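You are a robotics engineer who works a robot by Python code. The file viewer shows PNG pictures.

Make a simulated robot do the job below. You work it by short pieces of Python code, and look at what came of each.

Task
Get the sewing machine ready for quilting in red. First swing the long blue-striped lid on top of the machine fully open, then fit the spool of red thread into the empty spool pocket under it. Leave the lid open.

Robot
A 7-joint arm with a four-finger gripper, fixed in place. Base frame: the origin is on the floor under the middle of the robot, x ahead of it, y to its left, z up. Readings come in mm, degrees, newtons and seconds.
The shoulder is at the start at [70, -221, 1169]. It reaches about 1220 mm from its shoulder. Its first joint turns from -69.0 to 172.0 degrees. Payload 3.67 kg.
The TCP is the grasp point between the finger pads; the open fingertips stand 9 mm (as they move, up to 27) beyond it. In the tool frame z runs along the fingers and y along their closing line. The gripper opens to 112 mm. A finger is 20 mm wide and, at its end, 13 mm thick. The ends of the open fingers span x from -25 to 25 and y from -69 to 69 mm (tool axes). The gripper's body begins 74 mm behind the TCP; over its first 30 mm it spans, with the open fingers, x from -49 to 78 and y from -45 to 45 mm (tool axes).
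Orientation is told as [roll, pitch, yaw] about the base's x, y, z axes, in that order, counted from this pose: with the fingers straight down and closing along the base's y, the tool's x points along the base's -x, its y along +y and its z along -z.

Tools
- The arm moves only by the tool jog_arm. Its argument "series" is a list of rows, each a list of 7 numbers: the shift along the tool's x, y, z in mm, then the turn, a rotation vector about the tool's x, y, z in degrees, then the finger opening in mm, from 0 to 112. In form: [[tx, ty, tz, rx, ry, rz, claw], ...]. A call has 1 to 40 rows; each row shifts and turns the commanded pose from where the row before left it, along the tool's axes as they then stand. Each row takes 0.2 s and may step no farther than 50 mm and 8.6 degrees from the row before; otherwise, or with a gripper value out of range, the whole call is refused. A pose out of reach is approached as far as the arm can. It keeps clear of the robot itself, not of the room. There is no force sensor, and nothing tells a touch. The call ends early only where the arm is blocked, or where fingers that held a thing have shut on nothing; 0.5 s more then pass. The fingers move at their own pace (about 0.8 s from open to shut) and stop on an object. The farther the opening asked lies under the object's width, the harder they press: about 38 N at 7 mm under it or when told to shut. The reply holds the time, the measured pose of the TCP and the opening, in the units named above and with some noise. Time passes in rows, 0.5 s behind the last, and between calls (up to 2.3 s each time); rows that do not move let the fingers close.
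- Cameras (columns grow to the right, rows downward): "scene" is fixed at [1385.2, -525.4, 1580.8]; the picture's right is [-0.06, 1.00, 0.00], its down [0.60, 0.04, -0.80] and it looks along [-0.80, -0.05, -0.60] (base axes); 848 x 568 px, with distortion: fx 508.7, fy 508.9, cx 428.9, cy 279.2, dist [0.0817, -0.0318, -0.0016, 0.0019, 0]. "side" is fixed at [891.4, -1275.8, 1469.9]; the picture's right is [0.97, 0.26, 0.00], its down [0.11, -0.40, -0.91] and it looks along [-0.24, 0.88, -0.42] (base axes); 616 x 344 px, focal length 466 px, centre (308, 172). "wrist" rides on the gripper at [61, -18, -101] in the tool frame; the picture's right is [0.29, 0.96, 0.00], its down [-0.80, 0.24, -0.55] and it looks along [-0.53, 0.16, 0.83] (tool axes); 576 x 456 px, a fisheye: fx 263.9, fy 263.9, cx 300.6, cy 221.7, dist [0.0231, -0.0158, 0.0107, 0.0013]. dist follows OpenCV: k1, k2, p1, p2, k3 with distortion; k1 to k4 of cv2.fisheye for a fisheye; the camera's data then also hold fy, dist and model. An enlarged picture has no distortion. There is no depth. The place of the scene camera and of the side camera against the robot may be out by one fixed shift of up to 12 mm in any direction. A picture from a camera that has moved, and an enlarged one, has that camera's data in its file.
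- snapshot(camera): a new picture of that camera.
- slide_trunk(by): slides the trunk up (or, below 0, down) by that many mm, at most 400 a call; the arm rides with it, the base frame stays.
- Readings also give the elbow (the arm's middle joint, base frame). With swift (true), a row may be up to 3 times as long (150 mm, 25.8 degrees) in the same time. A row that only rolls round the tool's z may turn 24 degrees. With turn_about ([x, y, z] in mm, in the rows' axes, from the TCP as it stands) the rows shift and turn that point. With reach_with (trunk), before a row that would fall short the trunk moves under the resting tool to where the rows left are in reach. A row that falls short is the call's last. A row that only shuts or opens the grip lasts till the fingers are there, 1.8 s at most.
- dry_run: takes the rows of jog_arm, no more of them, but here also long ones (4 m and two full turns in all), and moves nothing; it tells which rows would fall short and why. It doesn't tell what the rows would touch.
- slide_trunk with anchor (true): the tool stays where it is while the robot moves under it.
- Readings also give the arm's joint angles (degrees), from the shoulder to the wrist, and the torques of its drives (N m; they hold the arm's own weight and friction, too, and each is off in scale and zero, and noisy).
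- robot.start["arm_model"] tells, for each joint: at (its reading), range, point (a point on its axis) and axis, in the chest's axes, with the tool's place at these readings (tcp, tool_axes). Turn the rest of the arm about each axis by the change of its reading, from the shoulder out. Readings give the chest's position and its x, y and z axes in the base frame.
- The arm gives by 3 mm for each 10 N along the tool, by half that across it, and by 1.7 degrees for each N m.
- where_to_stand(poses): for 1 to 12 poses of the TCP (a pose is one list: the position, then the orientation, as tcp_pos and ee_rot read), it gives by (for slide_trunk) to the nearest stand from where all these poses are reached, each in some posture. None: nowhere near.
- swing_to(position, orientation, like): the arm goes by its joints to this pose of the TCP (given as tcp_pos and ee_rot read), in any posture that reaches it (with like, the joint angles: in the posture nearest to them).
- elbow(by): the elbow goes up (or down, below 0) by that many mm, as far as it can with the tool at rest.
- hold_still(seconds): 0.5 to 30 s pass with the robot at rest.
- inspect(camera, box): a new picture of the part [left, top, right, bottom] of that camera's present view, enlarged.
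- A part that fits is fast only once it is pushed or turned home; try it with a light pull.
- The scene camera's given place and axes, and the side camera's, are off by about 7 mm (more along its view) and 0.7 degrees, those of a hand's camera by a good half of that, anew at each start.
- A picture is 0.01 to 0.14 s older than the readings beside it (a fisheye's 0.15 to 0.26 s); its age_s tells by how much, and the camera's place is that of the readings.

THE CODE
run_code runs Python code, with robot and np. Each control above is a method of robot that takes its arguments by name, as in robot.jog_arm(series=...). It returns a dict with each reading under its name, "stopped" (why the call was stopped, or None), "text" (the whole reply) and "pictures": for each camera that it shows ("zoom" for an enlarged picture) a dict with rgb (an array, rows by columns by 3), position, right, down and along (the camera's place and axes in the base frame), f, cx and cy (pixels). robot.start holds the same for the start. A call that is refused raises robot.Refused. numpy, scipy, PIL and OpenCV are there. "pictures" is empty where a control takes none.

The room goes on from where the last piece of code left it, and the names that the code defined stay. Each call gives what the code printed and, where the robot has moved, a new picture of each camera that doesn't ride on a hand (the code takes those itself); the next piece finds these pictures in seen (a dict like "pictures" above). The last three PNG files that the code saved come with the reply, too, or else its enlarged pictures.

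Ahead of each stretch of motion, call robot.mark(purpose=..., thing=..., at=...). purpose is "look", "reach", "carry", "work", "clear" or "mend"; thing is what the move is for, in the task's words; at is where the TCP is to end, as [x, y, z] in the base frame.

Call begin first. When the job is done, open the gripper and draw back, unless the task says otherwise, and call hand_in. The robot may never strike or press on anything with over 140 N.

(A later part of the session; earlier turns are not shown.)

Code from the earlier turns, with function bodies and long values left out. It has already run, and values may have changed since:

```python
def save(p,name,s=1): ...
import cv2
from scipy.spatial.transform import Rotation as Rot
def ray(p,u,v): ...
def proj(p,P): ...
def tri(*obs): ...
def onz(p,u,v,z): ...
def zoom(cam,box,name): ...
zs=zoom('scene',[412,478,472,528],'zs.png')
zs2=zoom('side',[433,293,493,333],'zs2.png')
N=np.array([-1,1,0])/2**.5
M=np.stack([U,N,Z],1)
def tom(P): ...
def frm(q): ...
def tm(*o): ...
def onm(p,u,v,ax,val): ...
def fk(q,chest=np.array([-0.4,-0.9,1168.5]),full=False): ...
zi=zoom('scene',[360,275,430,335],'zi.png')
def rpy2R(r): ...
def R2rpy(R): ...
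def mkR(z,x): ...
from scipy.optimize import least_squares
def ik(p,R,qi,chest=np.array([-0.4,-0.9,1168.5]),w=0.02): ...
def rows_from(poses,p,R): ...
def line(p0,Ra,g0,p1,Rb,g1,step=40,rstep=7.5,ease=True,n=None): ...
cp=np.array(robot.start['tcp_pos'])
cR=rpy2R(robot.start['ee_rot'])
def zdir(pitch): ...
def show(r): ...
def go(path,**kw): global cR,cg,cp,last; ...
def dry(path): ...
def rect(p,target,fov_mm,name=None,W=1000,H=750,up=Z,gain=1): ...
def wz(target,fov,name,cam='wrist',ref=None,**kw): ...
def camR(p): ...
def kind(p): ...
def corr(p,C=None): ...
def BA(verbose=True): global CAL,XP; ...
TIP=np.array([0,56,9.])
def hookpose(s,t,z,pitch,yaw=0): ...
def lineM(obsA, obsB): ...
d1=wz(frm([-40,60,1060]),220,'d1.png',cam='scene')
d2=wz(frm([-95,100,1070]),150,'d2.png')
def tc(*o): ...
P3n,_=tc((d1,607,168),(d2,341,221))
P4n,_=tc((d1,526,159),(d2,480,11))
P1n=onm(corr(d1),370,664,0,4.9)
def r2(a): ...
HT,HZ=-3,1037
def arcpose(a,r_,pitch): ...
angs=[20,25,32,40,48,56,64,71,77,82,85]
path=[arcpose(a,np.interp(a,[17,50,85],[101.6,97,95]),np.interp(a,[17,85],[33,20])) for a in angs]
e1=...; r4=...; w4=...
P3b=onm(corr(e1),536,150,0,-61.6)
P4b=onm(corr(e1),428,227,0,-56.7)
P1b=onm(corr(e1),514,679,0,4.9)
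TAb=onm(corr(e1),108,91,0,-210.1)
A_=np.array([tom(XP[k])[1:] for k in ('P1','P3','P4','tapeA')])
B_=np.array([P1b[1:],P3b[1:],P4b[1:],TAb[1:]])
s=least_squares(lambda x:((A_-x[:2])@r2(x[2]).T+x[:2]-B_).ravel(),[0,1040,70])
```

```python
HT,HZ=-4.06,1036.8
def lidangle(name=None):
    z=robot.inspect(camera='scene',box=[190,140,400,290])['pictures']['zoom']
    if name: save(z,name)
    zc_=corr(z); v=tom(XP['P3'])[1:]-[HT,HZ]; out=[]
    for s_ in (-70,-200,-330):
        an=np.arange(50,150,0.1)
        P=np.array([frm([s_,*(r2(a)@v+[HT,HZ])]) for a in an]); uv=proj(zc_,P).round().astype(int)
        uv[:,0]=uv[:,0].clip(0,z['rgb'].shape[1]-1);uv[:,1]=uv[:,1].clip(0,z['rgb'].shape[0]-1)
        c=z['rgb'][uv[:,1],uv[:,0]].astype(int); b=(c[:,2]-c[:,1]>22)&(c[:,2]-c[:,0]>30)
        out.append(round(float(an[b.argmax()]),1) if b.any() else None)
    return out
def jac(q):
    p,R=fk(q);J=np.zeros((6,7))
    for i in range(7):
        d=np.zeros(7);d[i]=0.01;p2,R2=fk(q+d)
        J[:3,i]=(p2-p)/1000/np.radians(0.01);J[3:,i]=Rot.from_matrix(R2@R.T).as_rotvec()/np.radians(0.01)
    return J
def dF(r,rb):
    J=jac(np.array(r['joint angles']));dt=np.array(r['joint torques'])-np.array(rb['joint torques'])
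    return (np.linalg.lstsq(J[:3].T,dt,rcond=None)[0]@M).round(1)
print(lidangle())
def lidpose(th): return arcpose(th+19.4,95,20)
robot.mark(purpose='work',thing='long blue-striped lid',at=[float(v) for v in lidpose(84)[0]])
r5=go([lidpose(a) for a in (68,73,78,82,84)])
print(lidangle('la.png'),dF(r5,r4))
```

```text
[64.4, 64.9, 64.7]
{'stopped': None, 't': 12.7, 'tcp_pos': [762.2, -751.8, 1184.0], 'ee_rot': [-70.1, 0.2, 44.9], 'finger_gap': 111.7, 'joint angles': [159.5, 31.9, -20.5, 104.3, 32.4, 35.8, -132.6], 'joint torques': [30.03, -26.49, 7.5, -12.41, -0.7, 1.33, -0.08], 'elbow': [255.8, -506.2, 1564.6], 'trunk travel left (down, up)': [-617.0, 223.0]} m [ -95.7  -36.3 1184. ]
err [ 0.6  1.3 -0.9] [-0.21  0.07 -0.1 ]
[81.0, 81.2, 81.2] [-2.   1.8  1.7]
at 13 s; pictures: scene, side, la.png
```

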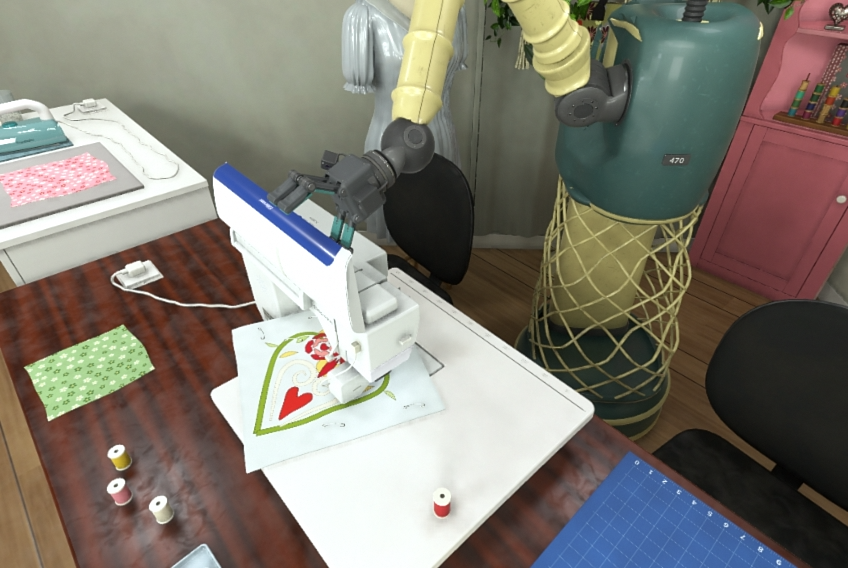

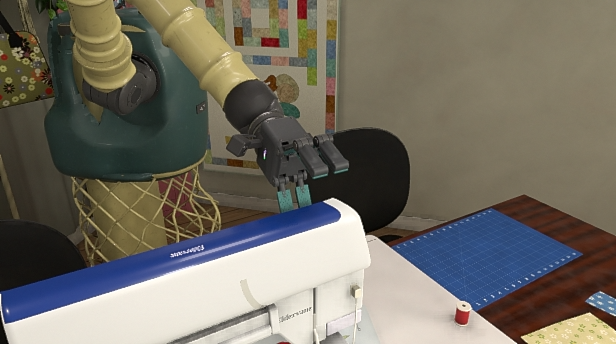

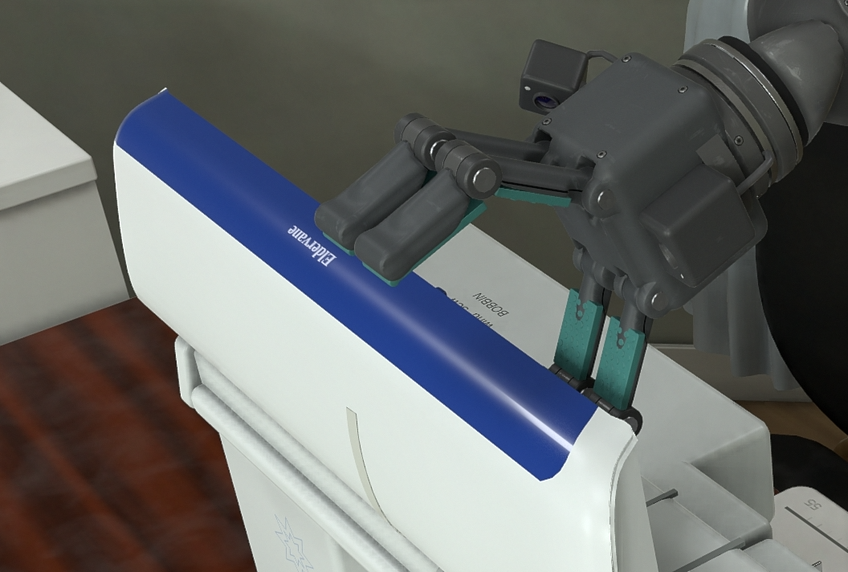

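```python
th=84; prev=81.1
robot.mark(purpose='work',thing='long blue-striped lid',at=[float(v) for v in lidpose(108)[0]])
while th<112:
    r=go([lidpose(th+3),lidpose(th+6)]); th+=6
    la=lidangle('la.png'); F=dF(r,r5); a=np.median([x for x in la if x]); print(th,la,F)
    if a-prev<4.5 or a-prev>8 or abs(F[1])>8 or r['stopped']: break
    prev=a
```

```text
{'stopped': None, 't': 13.5, 'tcp_pos': [767.6, -759.7, 1183.9], 'ee_rot': [-70.1, 0.1, 44.9], 'finger_gap': 111.7, 'joint angles': [158.4, 32.1, -20.4, 102.8, 32.3, 35.2, -132.5], 'joint torques': [31.42, -26.39, 7.51, -13.22, -0.67, 1.47, -0.02], 'elbow': [261.2, -509.9, 1559.2], 'trunk travel left (down, up)': [-617.0, 223.0]} m [ -97.4  -45.7 1183.9]
err [-0.8  0.1  1.8] [-0.14  0.   -0.1 ]
90 [87.4, 87.6, 87.4] [-0.8  0.2  1.5]
{'stopped': None, 't': 14.4, 'tcp_pos': [775.3, -767.0, 1178.4], 'ee_rot': [-70.1, 0.2, 44.9], 'finger_gap': 111.7, 'joint angles': [157.7, 33.0, -19.8, 101.5, 32.5, 35.0, -133.4], 'joint torques': [29.67, -27.25, 6.97, -12.51, -0.69, 1.37, -0.03], 'elbow': [264.9, -515.0, 1552.3], 'trunk travel left (down, up)': [-617.0, 223.0]} m [ -97.2  -56.3 1178.4]
err [ 0.4 -0.7  0.1] [-0.21  0.07 -0.1 ]
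96 [99.7, 94.0, 93.7] [-0.2 -0.   0.1]
{'stopped': None, 't': 15.0, 'tcp_pos': [779.9, -772.1, 1174.0], 'ee_rot': [-70.0, 0.2, 44.9], 'finger_gap': 111.7, 'joint angles': [156.7, 33.3, -19.6, 100.4, 32.4, 34.5, -133.3], 'joint torques': [30.67, -26.4, 8.02, -13.78, -0.64, 1.41, -0.04], 'elbow': [271.2, -513.9, 1550.8], 'trunk travel left (down, up)': [-617.0, 223.0]} m [ -97.5  -63.1 1174. ]
err [-1.1  0.4  0.4] [-0.14  0.14 -0.1 ]
102 [98.3, 106.3, 98.5] [ 0.6 -2.7  0.6]
{'stopped': None, 't': 15.8, 'tcp_pos': [782.9, -773.5, 1167.8], 'ee_rot': [-68.8, 0.1, 45.0], 'finger_gap': 113.4, 'joint angles': [155.9, 33.1, -19.8, 99.6, 33.4, 32.9, -133.6], 'joint torques': [31.66, -27.03, 6.21, -20.98, -1.42, 2.72, 0.1], 'elbow': [273.3, -515.9, 1545.2], 'trunk travel left (down, up)': [-617.0, 223.0]} m [ -96.4  -66.3 1167.8]
err [-3.9  4.8 -0.2] [ 0.78  0.92 -0.  ]
108 [98.3, 110.2, 98.5] [ -0.2 -17.8   2.4]
at 16 s; pictures: scene, side, la.png
```

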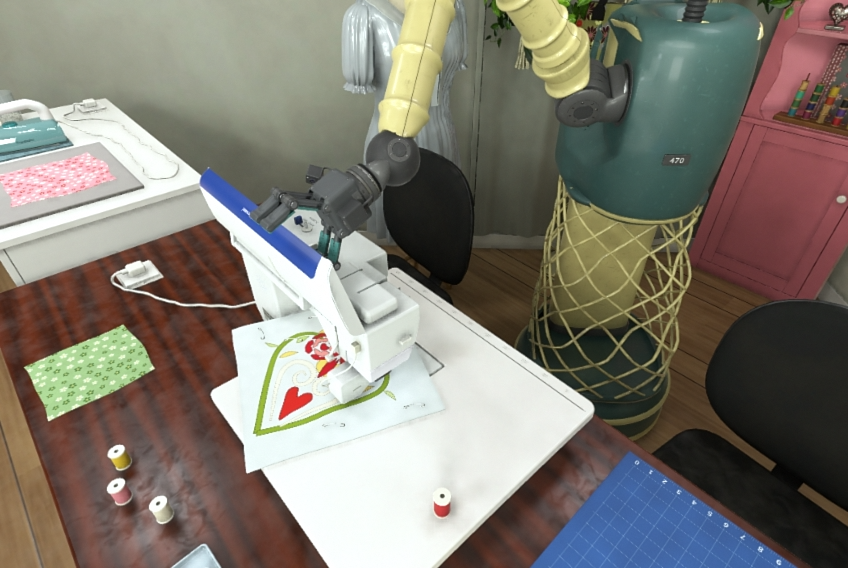

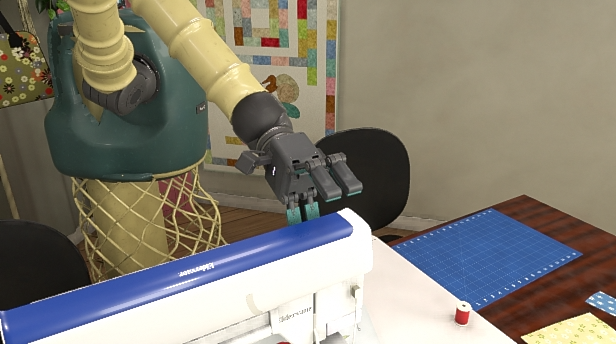

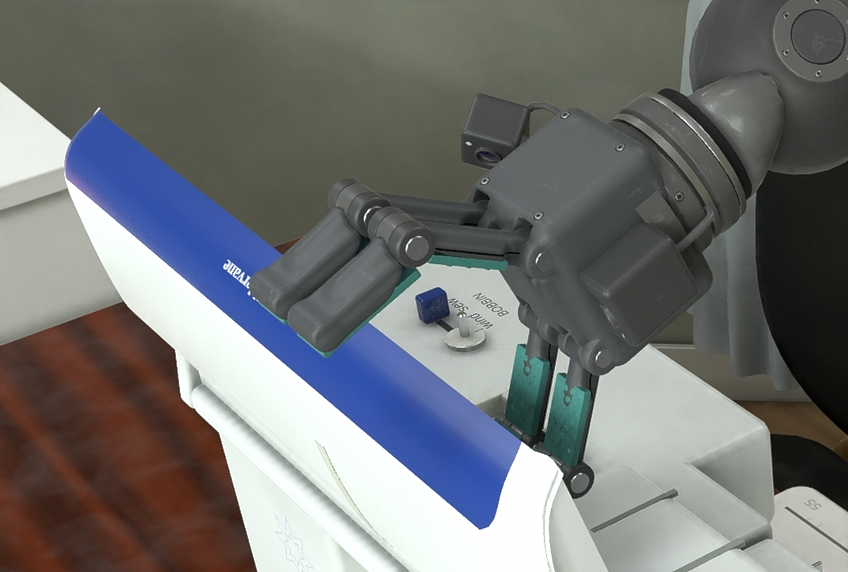

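```python
w5=robot.snapshot(camera='wrist')['pictures']['wrist']; save(w5,'w5.png',2)
f1=rect(w4,frm([-190,50,1034]),140,'f1.png',up=-N,gain=1.5)
f2=wz(frm([-220,60,1034]),160,'f2.png',cam='scene')
```

```text
at 16 s; pictures: w5.png, f1.png, f2.png
```

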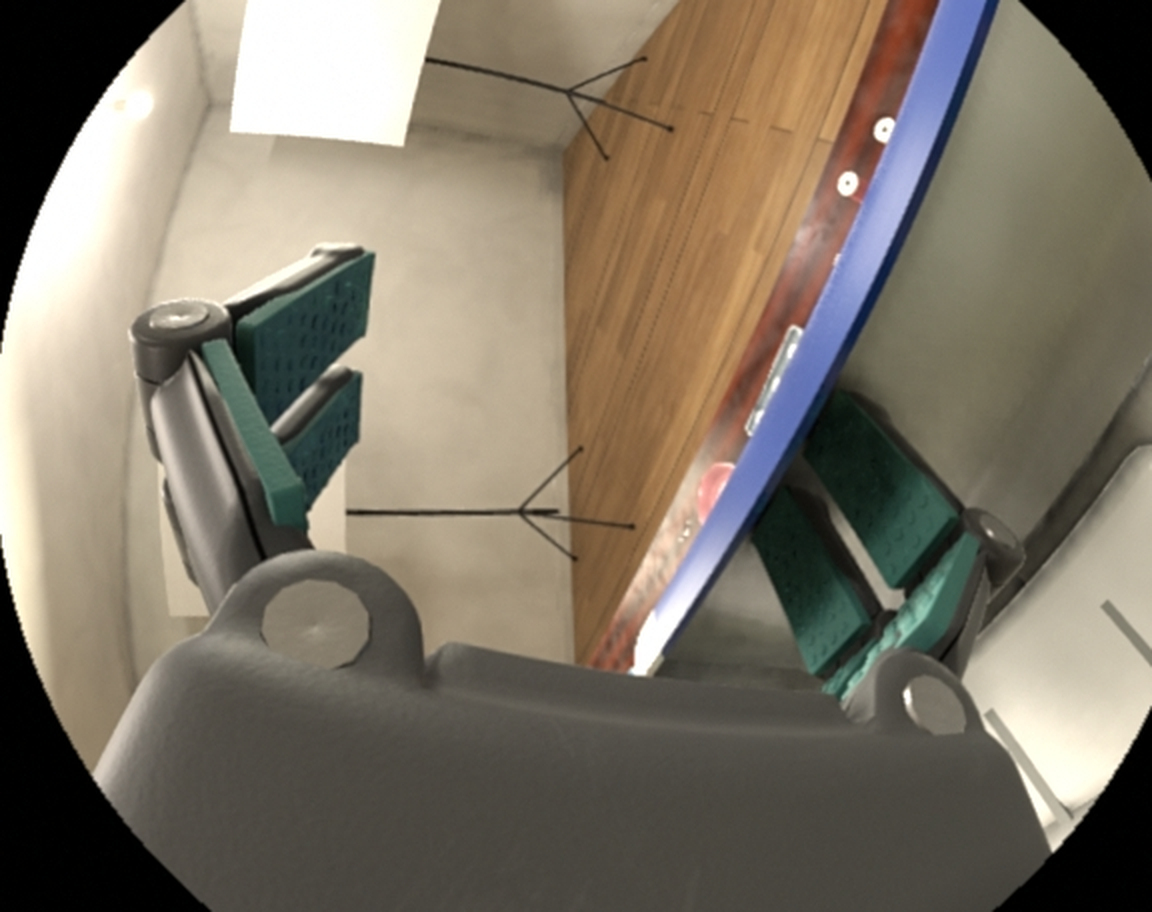

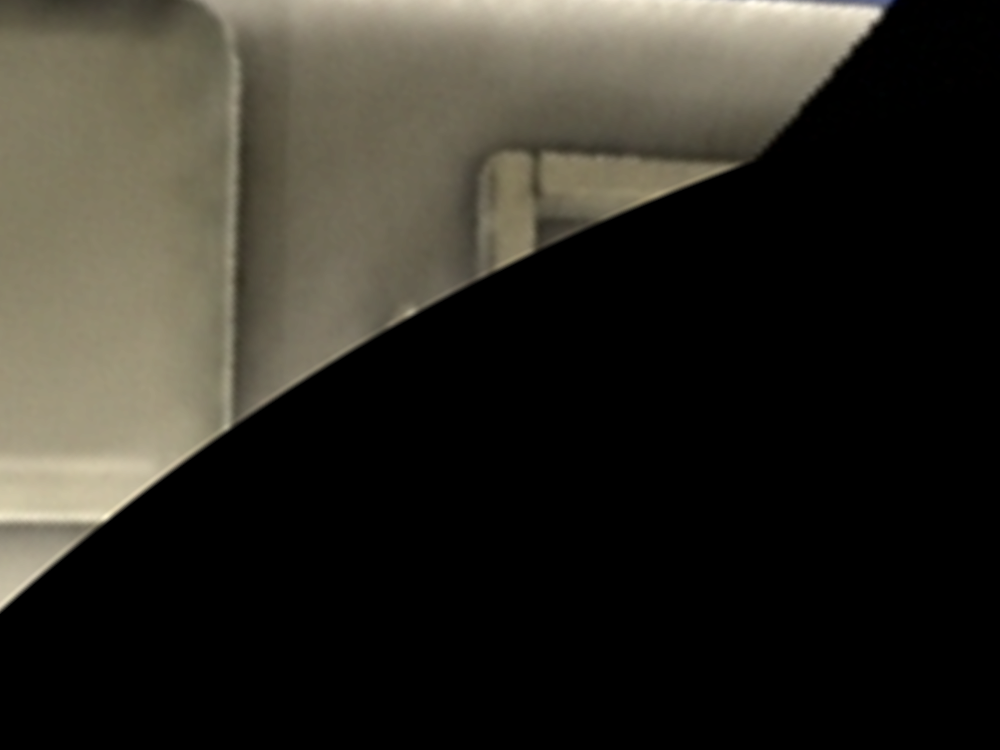

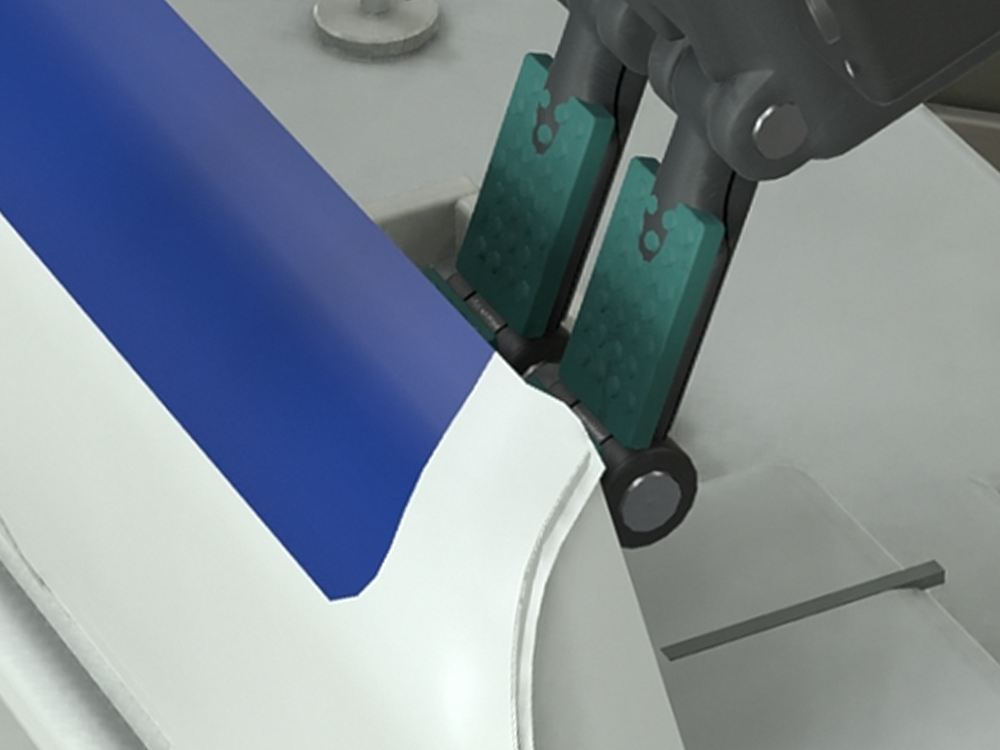

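```python
WR=np.array([[0.2882,0.9576,0],[-0.7974,0.24,-0.5537],[-0.5302,0.1596,0.8327]]).T; WP=np.array([61,-18.3,-101.3])
def vcam(p,R):
    q={k:v for k,v in w5.items() if k!='rgb'}; q['position']=p+R@WP; q['right'],q['down'],q['along']=(R@WR).T; return q
for cand in [(-97,100,1130,50,0),(-97,100,1130,55,-20),(-90,110,1130,60,-30),(-80,120,1140,65,-35)]:
    p,R,g=hookpose(*cand); v=vcam(p,R)
    print(cand,tom(v['position']),proj(v,[frm([s_,t_,1040]) for s_ in (-185,-270) for t_ in (25,80)]).round(0).tolist(), tom(p+R@[25,-69,9]),tom(p+R@[-25,-69,9]))
```

```text
(-97, 100, 1130, 50, 0) [-158.   114.  1262.3] [[395.0, 67.0], [456.0, 92.0], [426.0, -17.0], [490.0, 1.0]] [-122.     4.2 1210.3] [ -72.     4.2 1210.3]
(-97, 100, 1130, 55, -20) [-153.5  123.1 1263. ] [[347.0, 85.0], [408.0, 86.0], [346.0, -1.0], [407.0, -8.0]] [-155.5   12.3 1201.7] [-108.5   -4.8 1201.7]
(-90, 110, 1130, 60, -30) [-147.4  132.5 1262.7] [[309.0, 92.0], [368.0, 81.0], [294.0, 10.0], [349.0, -8.0]] [-165.8   28.8 1192.5] [-122.5    3.8 1192.5]
(-80, 120, 1140, 65, -35) [-141.9  138.  1271.4] [[283.0, 93.0], [337.0, 75.0], [260.0, 16.0], [311.0, -7.0]] [-165.5   41.5 1192.8] [-124.5   12.9 1192.8]
at 16 s; pictures: none, as the robot has not moved
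```

```python
t0=HT+95*np.cos(np.radians(127.4)); z0=HZ+95*np.sin(np.radians(127.4))
al=np.cumsum([0.4,0.8,1,1,1,1,1,1,0.7,0.35]);al/=al[-1]
path=[]
for a in al:
    b=np.clip((a-0.15)/0.85,0,1)
    path.append(hookpose(-97-20*b,t0+(110-t0)*a,z0+(1125-z0)*a,20+40*b,-25*b))
for p,R,g in path: print(tom(p+R@TIP),tom(p+R@[25,-56,9]),tom(p+R@[-25,-56,9]))
if dry(path):
    robot.mark(purpose='clear',thing='long blue-striped lid',at=[float(v) for v in path[-1][0]])
    r6=go(path)
    print(lidangle())
    w6=robot.snapshot(camera='wrist')['pictures']['wrist']; save(w6,'w6.png',2)
    k1=wz(frm([-225,55,1034]),140,'k1.png',up=-N,gain=1.1)
    k2=wz(frm([-225,60,1034]),140,'k2.png',cam='scene')
    print(cR.T@(w6['position']-cp))
```

```text
[ -97.   -53.4 1112.9] [-122.   -91.7 1218.1] [ -72.   -91.7 1218.1]
[ -97.   -36.8 1114.1] [-122.   -75.1 1219.4] [ -72.   -75.1 1219.4]
[ -99.7  -16.  1115.7] [-127.6  -62.6 1216.8] [ -77.7  -65.6 1216.8]
[-102.6    4.9 1117.2] [-134.5  -49.7 1213. ] [ -84.8  -55.8 1213. ]
[-105.4   25.7 1118.8] [-142.4  -35.8 1208.3] [ -93.2  -45.  1208.3]
[-108.3   46.5 1120.3] [-151.   -20.9 1202.7] [-102.6  -33.1 1202.7]
[-111.2   67.3 1121.8] [-160.4   -4.8 1196.3] [-112.8  -20.  1196.3]
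[-114.    88.1 1123.4] [-170.2   12.7 1189.2] [-123.6   -5.4 1189.2]
[-116.   102.7 1124.5] [-177.1   25.8 1183.8] [-131.4    5.7 1183.8]
[-117.  110. 1125.] [-180.6   32.7 1181. ] [-135.3   11.5 1181. ]
10 every row is in reach
{'stopped': None, 't': 19.3, 'tcp_pos': [658.6, -704.1, 1161.0], 'ee_rot': [-30.1, 0.0, 20.1], 'finger_gap': 112.0, 'joint angles': [139.7, -4.8, -54.3, 101.2, 36.4, -32.1, -84.3], 'joint torques': [36.93, -9.83, -11.37, -11.98, -0.23, 0.92, -0.01], 'elbow': [422.0, -207.0, 1553.2], 'trunk travel left (down, up)': [-617.0, 223.0]} m [-135.2   70.7 1161. ]
err [-0.1  0.7  0.2] [-0.09 -0.03  0.1 ]
[98.3, 98.3, 98.5]
[  62.22137082  -16.79157474 -101.3942358 ]
at 19 s; pictures: scene, side, w6.png, k1.png, k2.png
```

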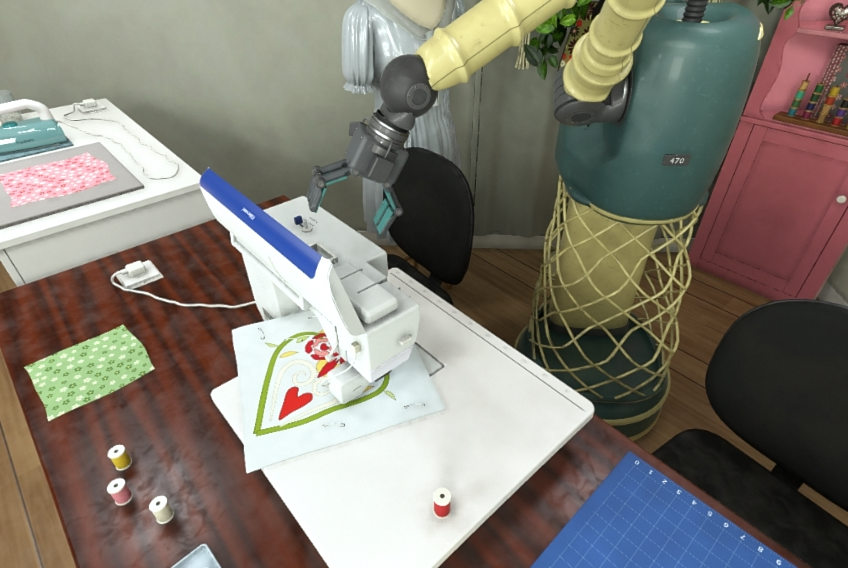

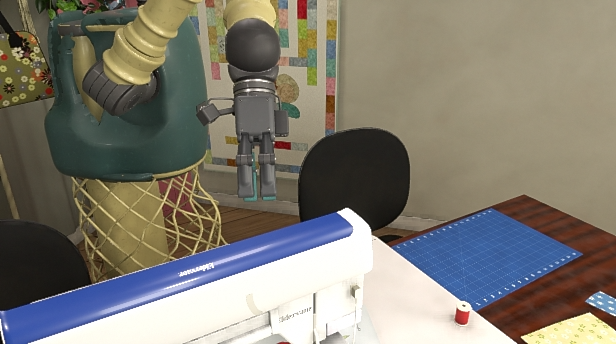

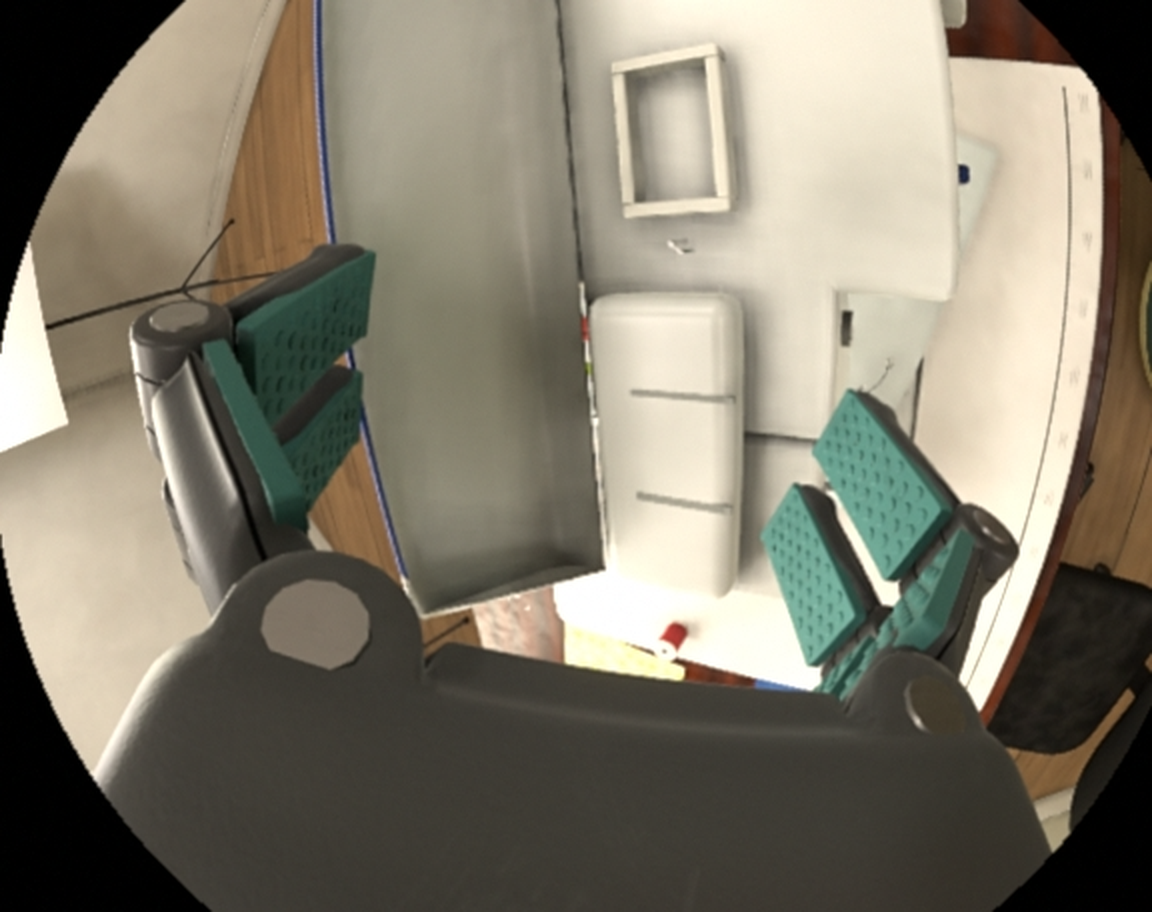

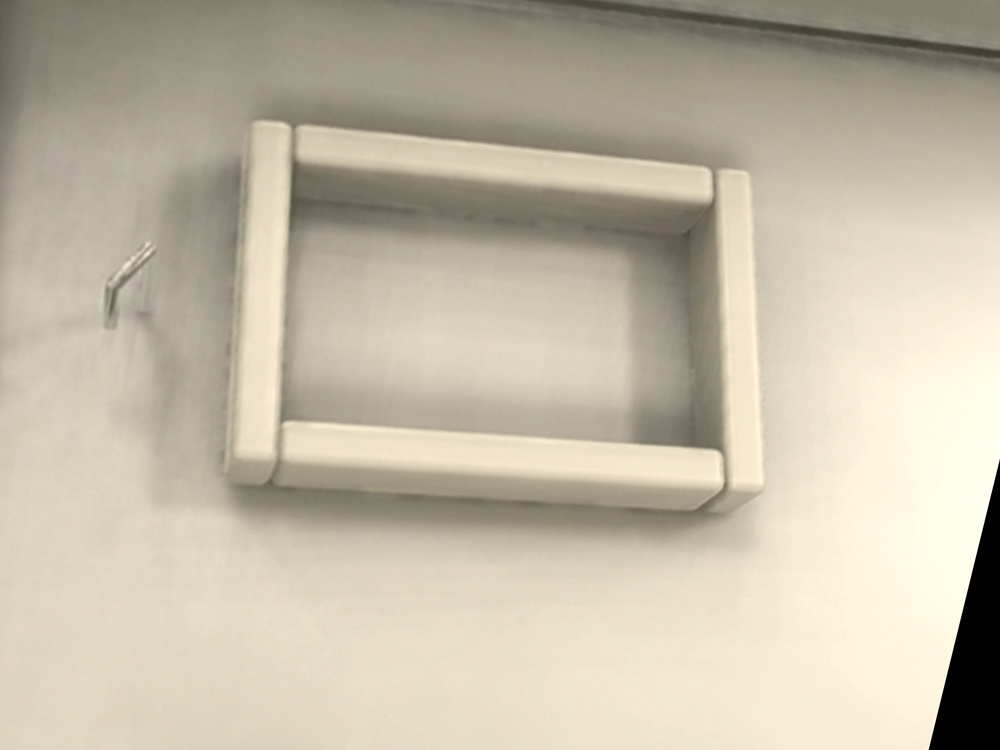

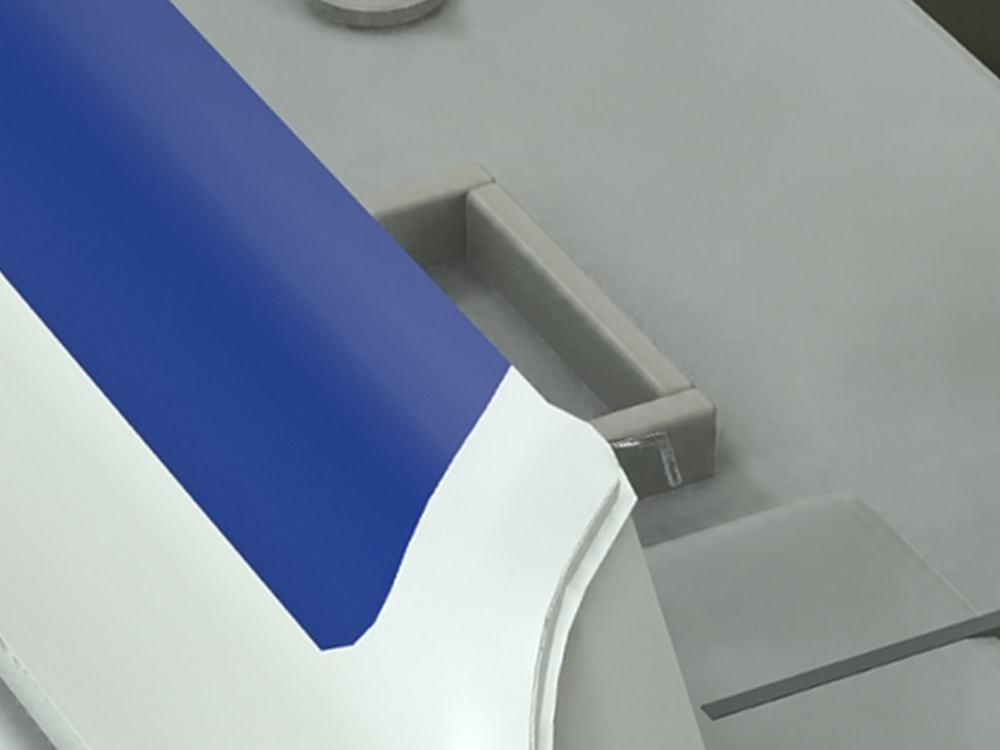

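```python
print('front inner top -u',tc((k1,722,450),(k2,467,192)))
print('front inner top +u',tc((k1,281,421),(k2,663,397)))
print('front outer +u bottom',tc((k1,228,484),(k2,715,474)))
print('wire',tc((k1,110,288),(k2,662,437)),tc((k1,110,327),(k2,673,485)))
k1c=corr(k1)
for z in (1046,1048):
    print(z,[onm(k1c,*uv,2,z) for uv in [(722,450),(281,421),(293,160),(713,202)]])
print([onm(k1c,*uv,2,1033.7) for uv in [(688,235),(292,200)]], onm(corr(k2),466,256,2,1033.7))
k3=wz(XP['spool']-[0,0,20],150,'k3.png')
k4=wz(frm([-90,55,1050]),160,'k4.png',up=-N)
k5=wz(frm([-90,55,1050]),160,'k5.png',cam='scene')
# spool size
for p,l,r_ in ((zs,(319,215),(531,215)),(zs2,(250,102),(379,124))):
    d=np.linalg.norm(XP['spool']-corr(p)['position']); print(np.linalg.norm(ray(p,*l)[1]-ray(p,*r_)[1])*d)
```

```text
front inner top -u (array([-254.6,   66.2, 1038.4]), [1.6, 1.6])
front inner top +u (array([-194.7,   65.8, 1038.7]), [1.5, 1.5])
front outer +u bottom (array([-189.2,   71.3, 1027.1]), [1.2, 1.2])
wire (array([-172.3,   53.4, 1049.8]), [1.6, 1.6]) (array([-172.5,   55.3, 1041.1]), [1.5, 1.5])
1046 [array([-253. ,   67.2, 1046. ]), array([-195.2,   66.7, 1046. ]), array([-195.4,   30.8, 1046. ]), array([-253.3,   31.6, 1046. ])]
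1048 [array([-252.3,   67.8, 1048. ]), array([-195. ,   67.3, 1048. ]), array([-195.3,   31.8, 1048. ]), array([-252.6,   32.6, 1048. ])]
[array([-253.7,   31.4, 1033.7]), array([-196.5,   31.1, 1033.7])] [-244.2   62.1 1033.7]
26.307517289567528
26.64444055018041
at 19 s; pictures: k3.png, k4.png, k5.png
```

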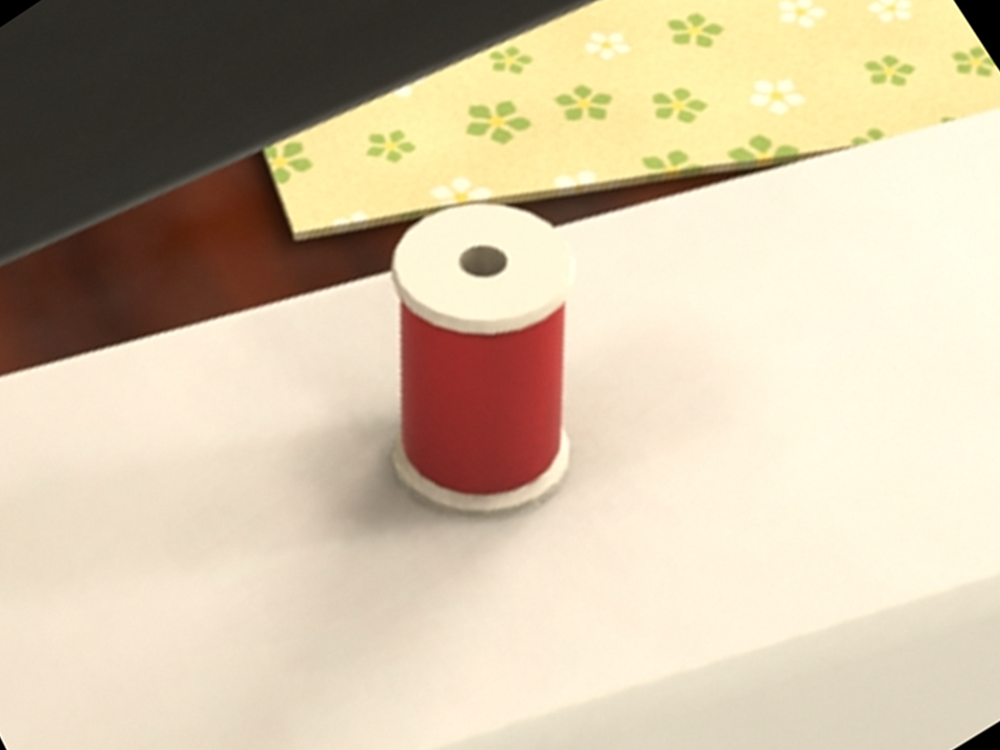

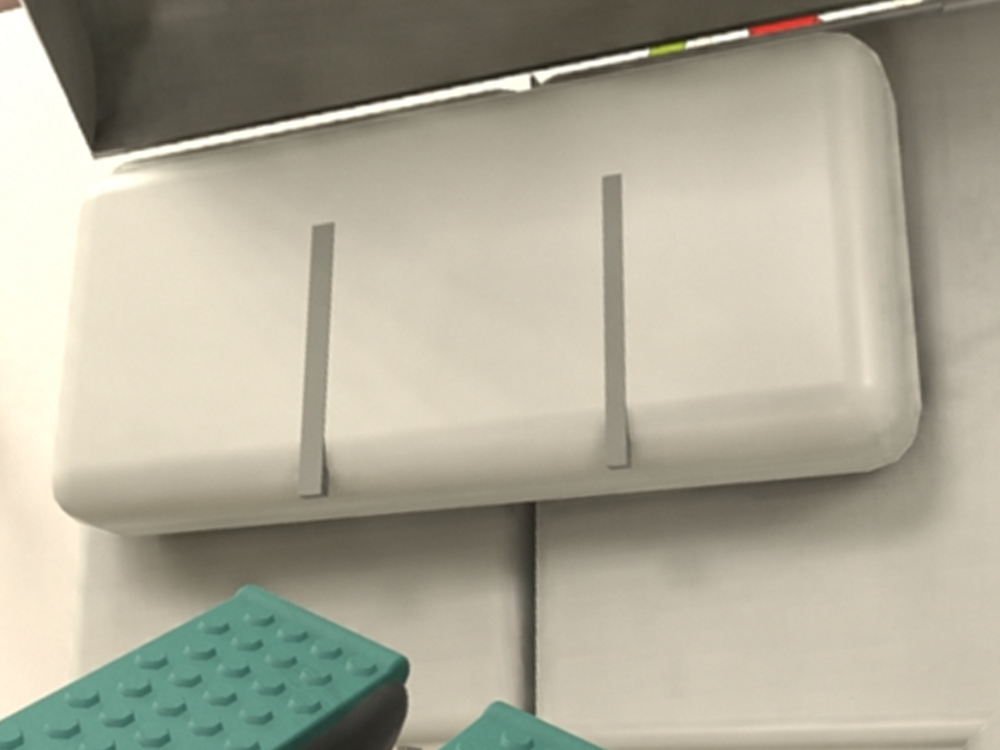

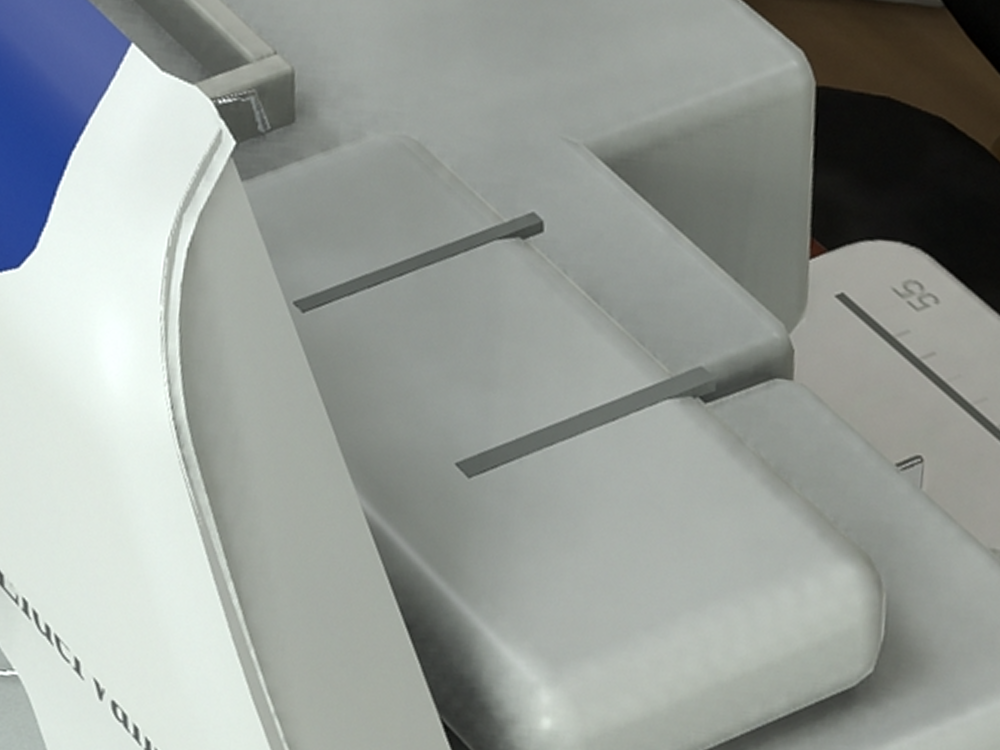

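```python
for i in range(4):
    w=robot.snapshot(camera='wrist')['pictures']['wrist']
    print(w['age_s'],(cR.T@(w['position']-cp)).round(1),np.degrees(Rot.from_matrix((cR@WR).T@camR(w)).as_rotvec()).round(2))
k1b=wz(frm([-225,55,1034]),140,'k1b.png',up=-N,gain=1.1)
k4b=wz(frm([-90,55,1050]),160,'k4b.png',up=-N)
k3b=wz(XP['spool']-[0,0,20],150,'k3b.png')
for A,B in ((k1,k1b),(k4,k4b),(k3,k3b)):
    print(cv2.phaseCorrelate(A['rgb'][...,1].astype(np.float32),B['rgb'][...,1].astype(np.float32)))
```

```text
0.215 [  62.2  -16.8 -101.4] [-0.11 -0.15 -0.09]
0.215 [  62.2  -16.8 -101.4] [-0.11 -0.15 -0.09]
0.215 [  62.2  -16.8 -101.4] [-0.11 -0.15 -0.09]
0.215 [  62.2  -16.8 -101.4] [-0.11 -0.15 -0.09]
((0.0029720681818048433, 0.0023046255067242782), 0.85712729296875)
((-0.023569159415103513, -0.0004554090997999083), 1.0006227555338543)
((-0.008222368773886046, -0.03684824123905628), 1.0536952314453125)
at 19 s; pictures: k1b.png, k4b.png, k3b.png
```

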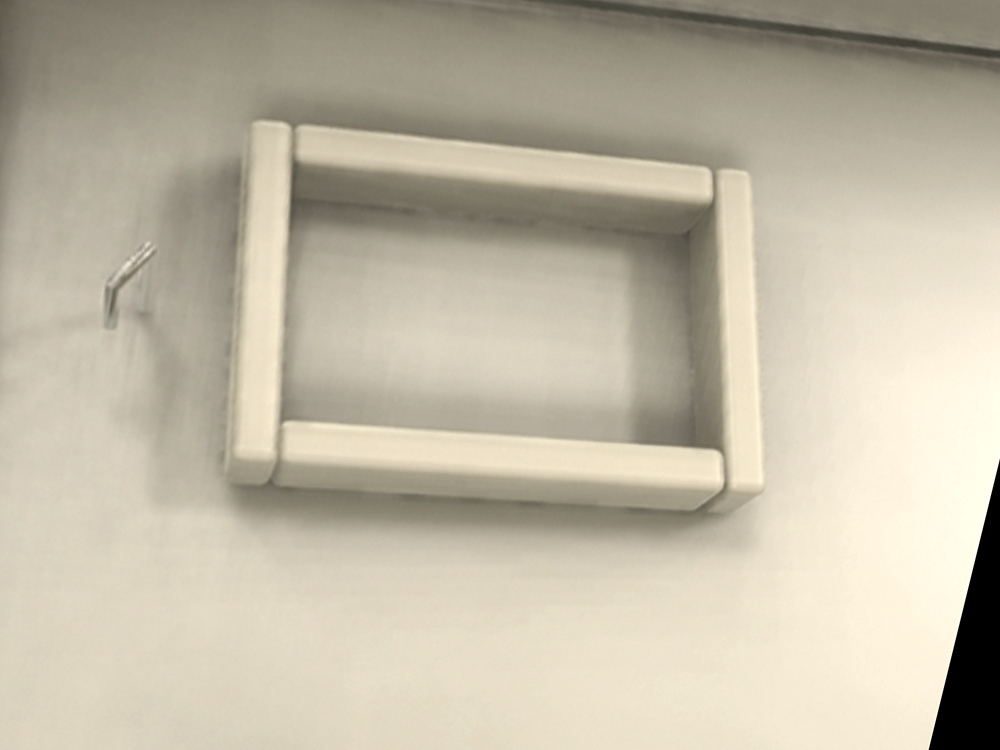

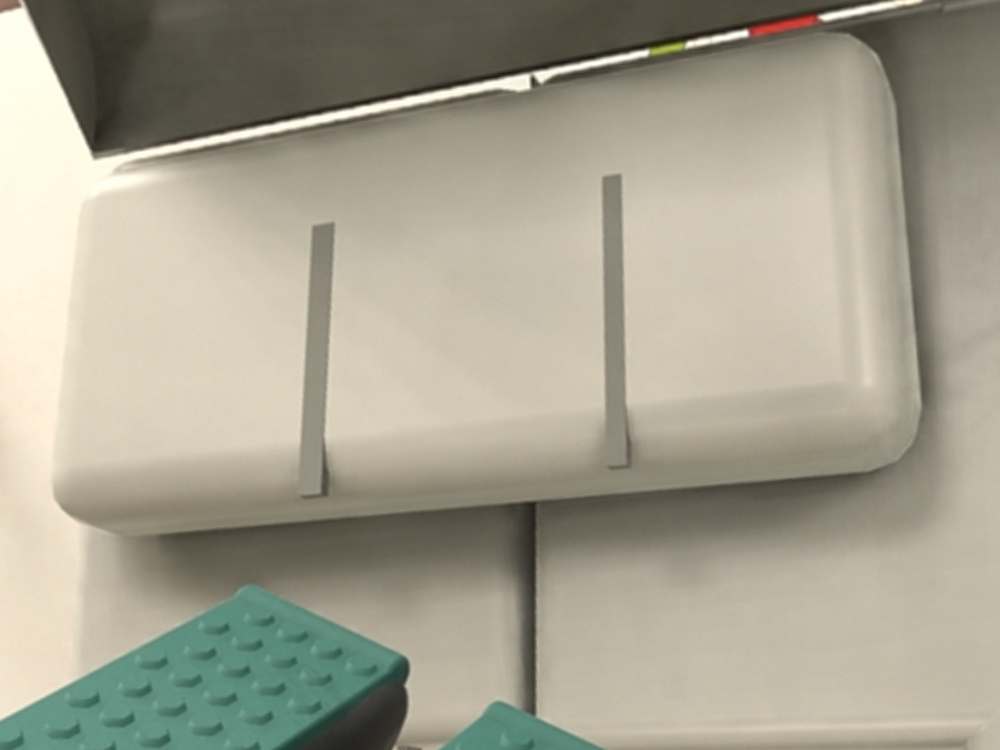

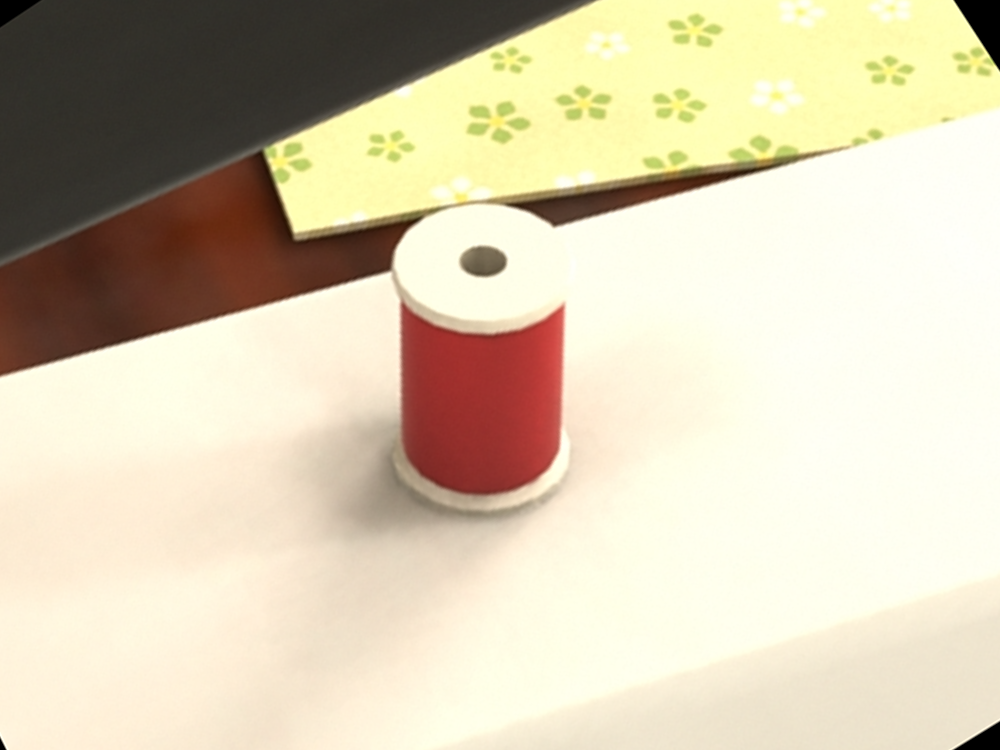

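```python
m1=zoom('scene',[90,430,210,540],'m1.png')
m2=zoom('scene',[300,160,420,240],'m2.png')
m3=zoom('side',[190,90,310,210],'m3.png')
```

```text
at 19 s; pictures: m1.png, m2.png, m3.png
```

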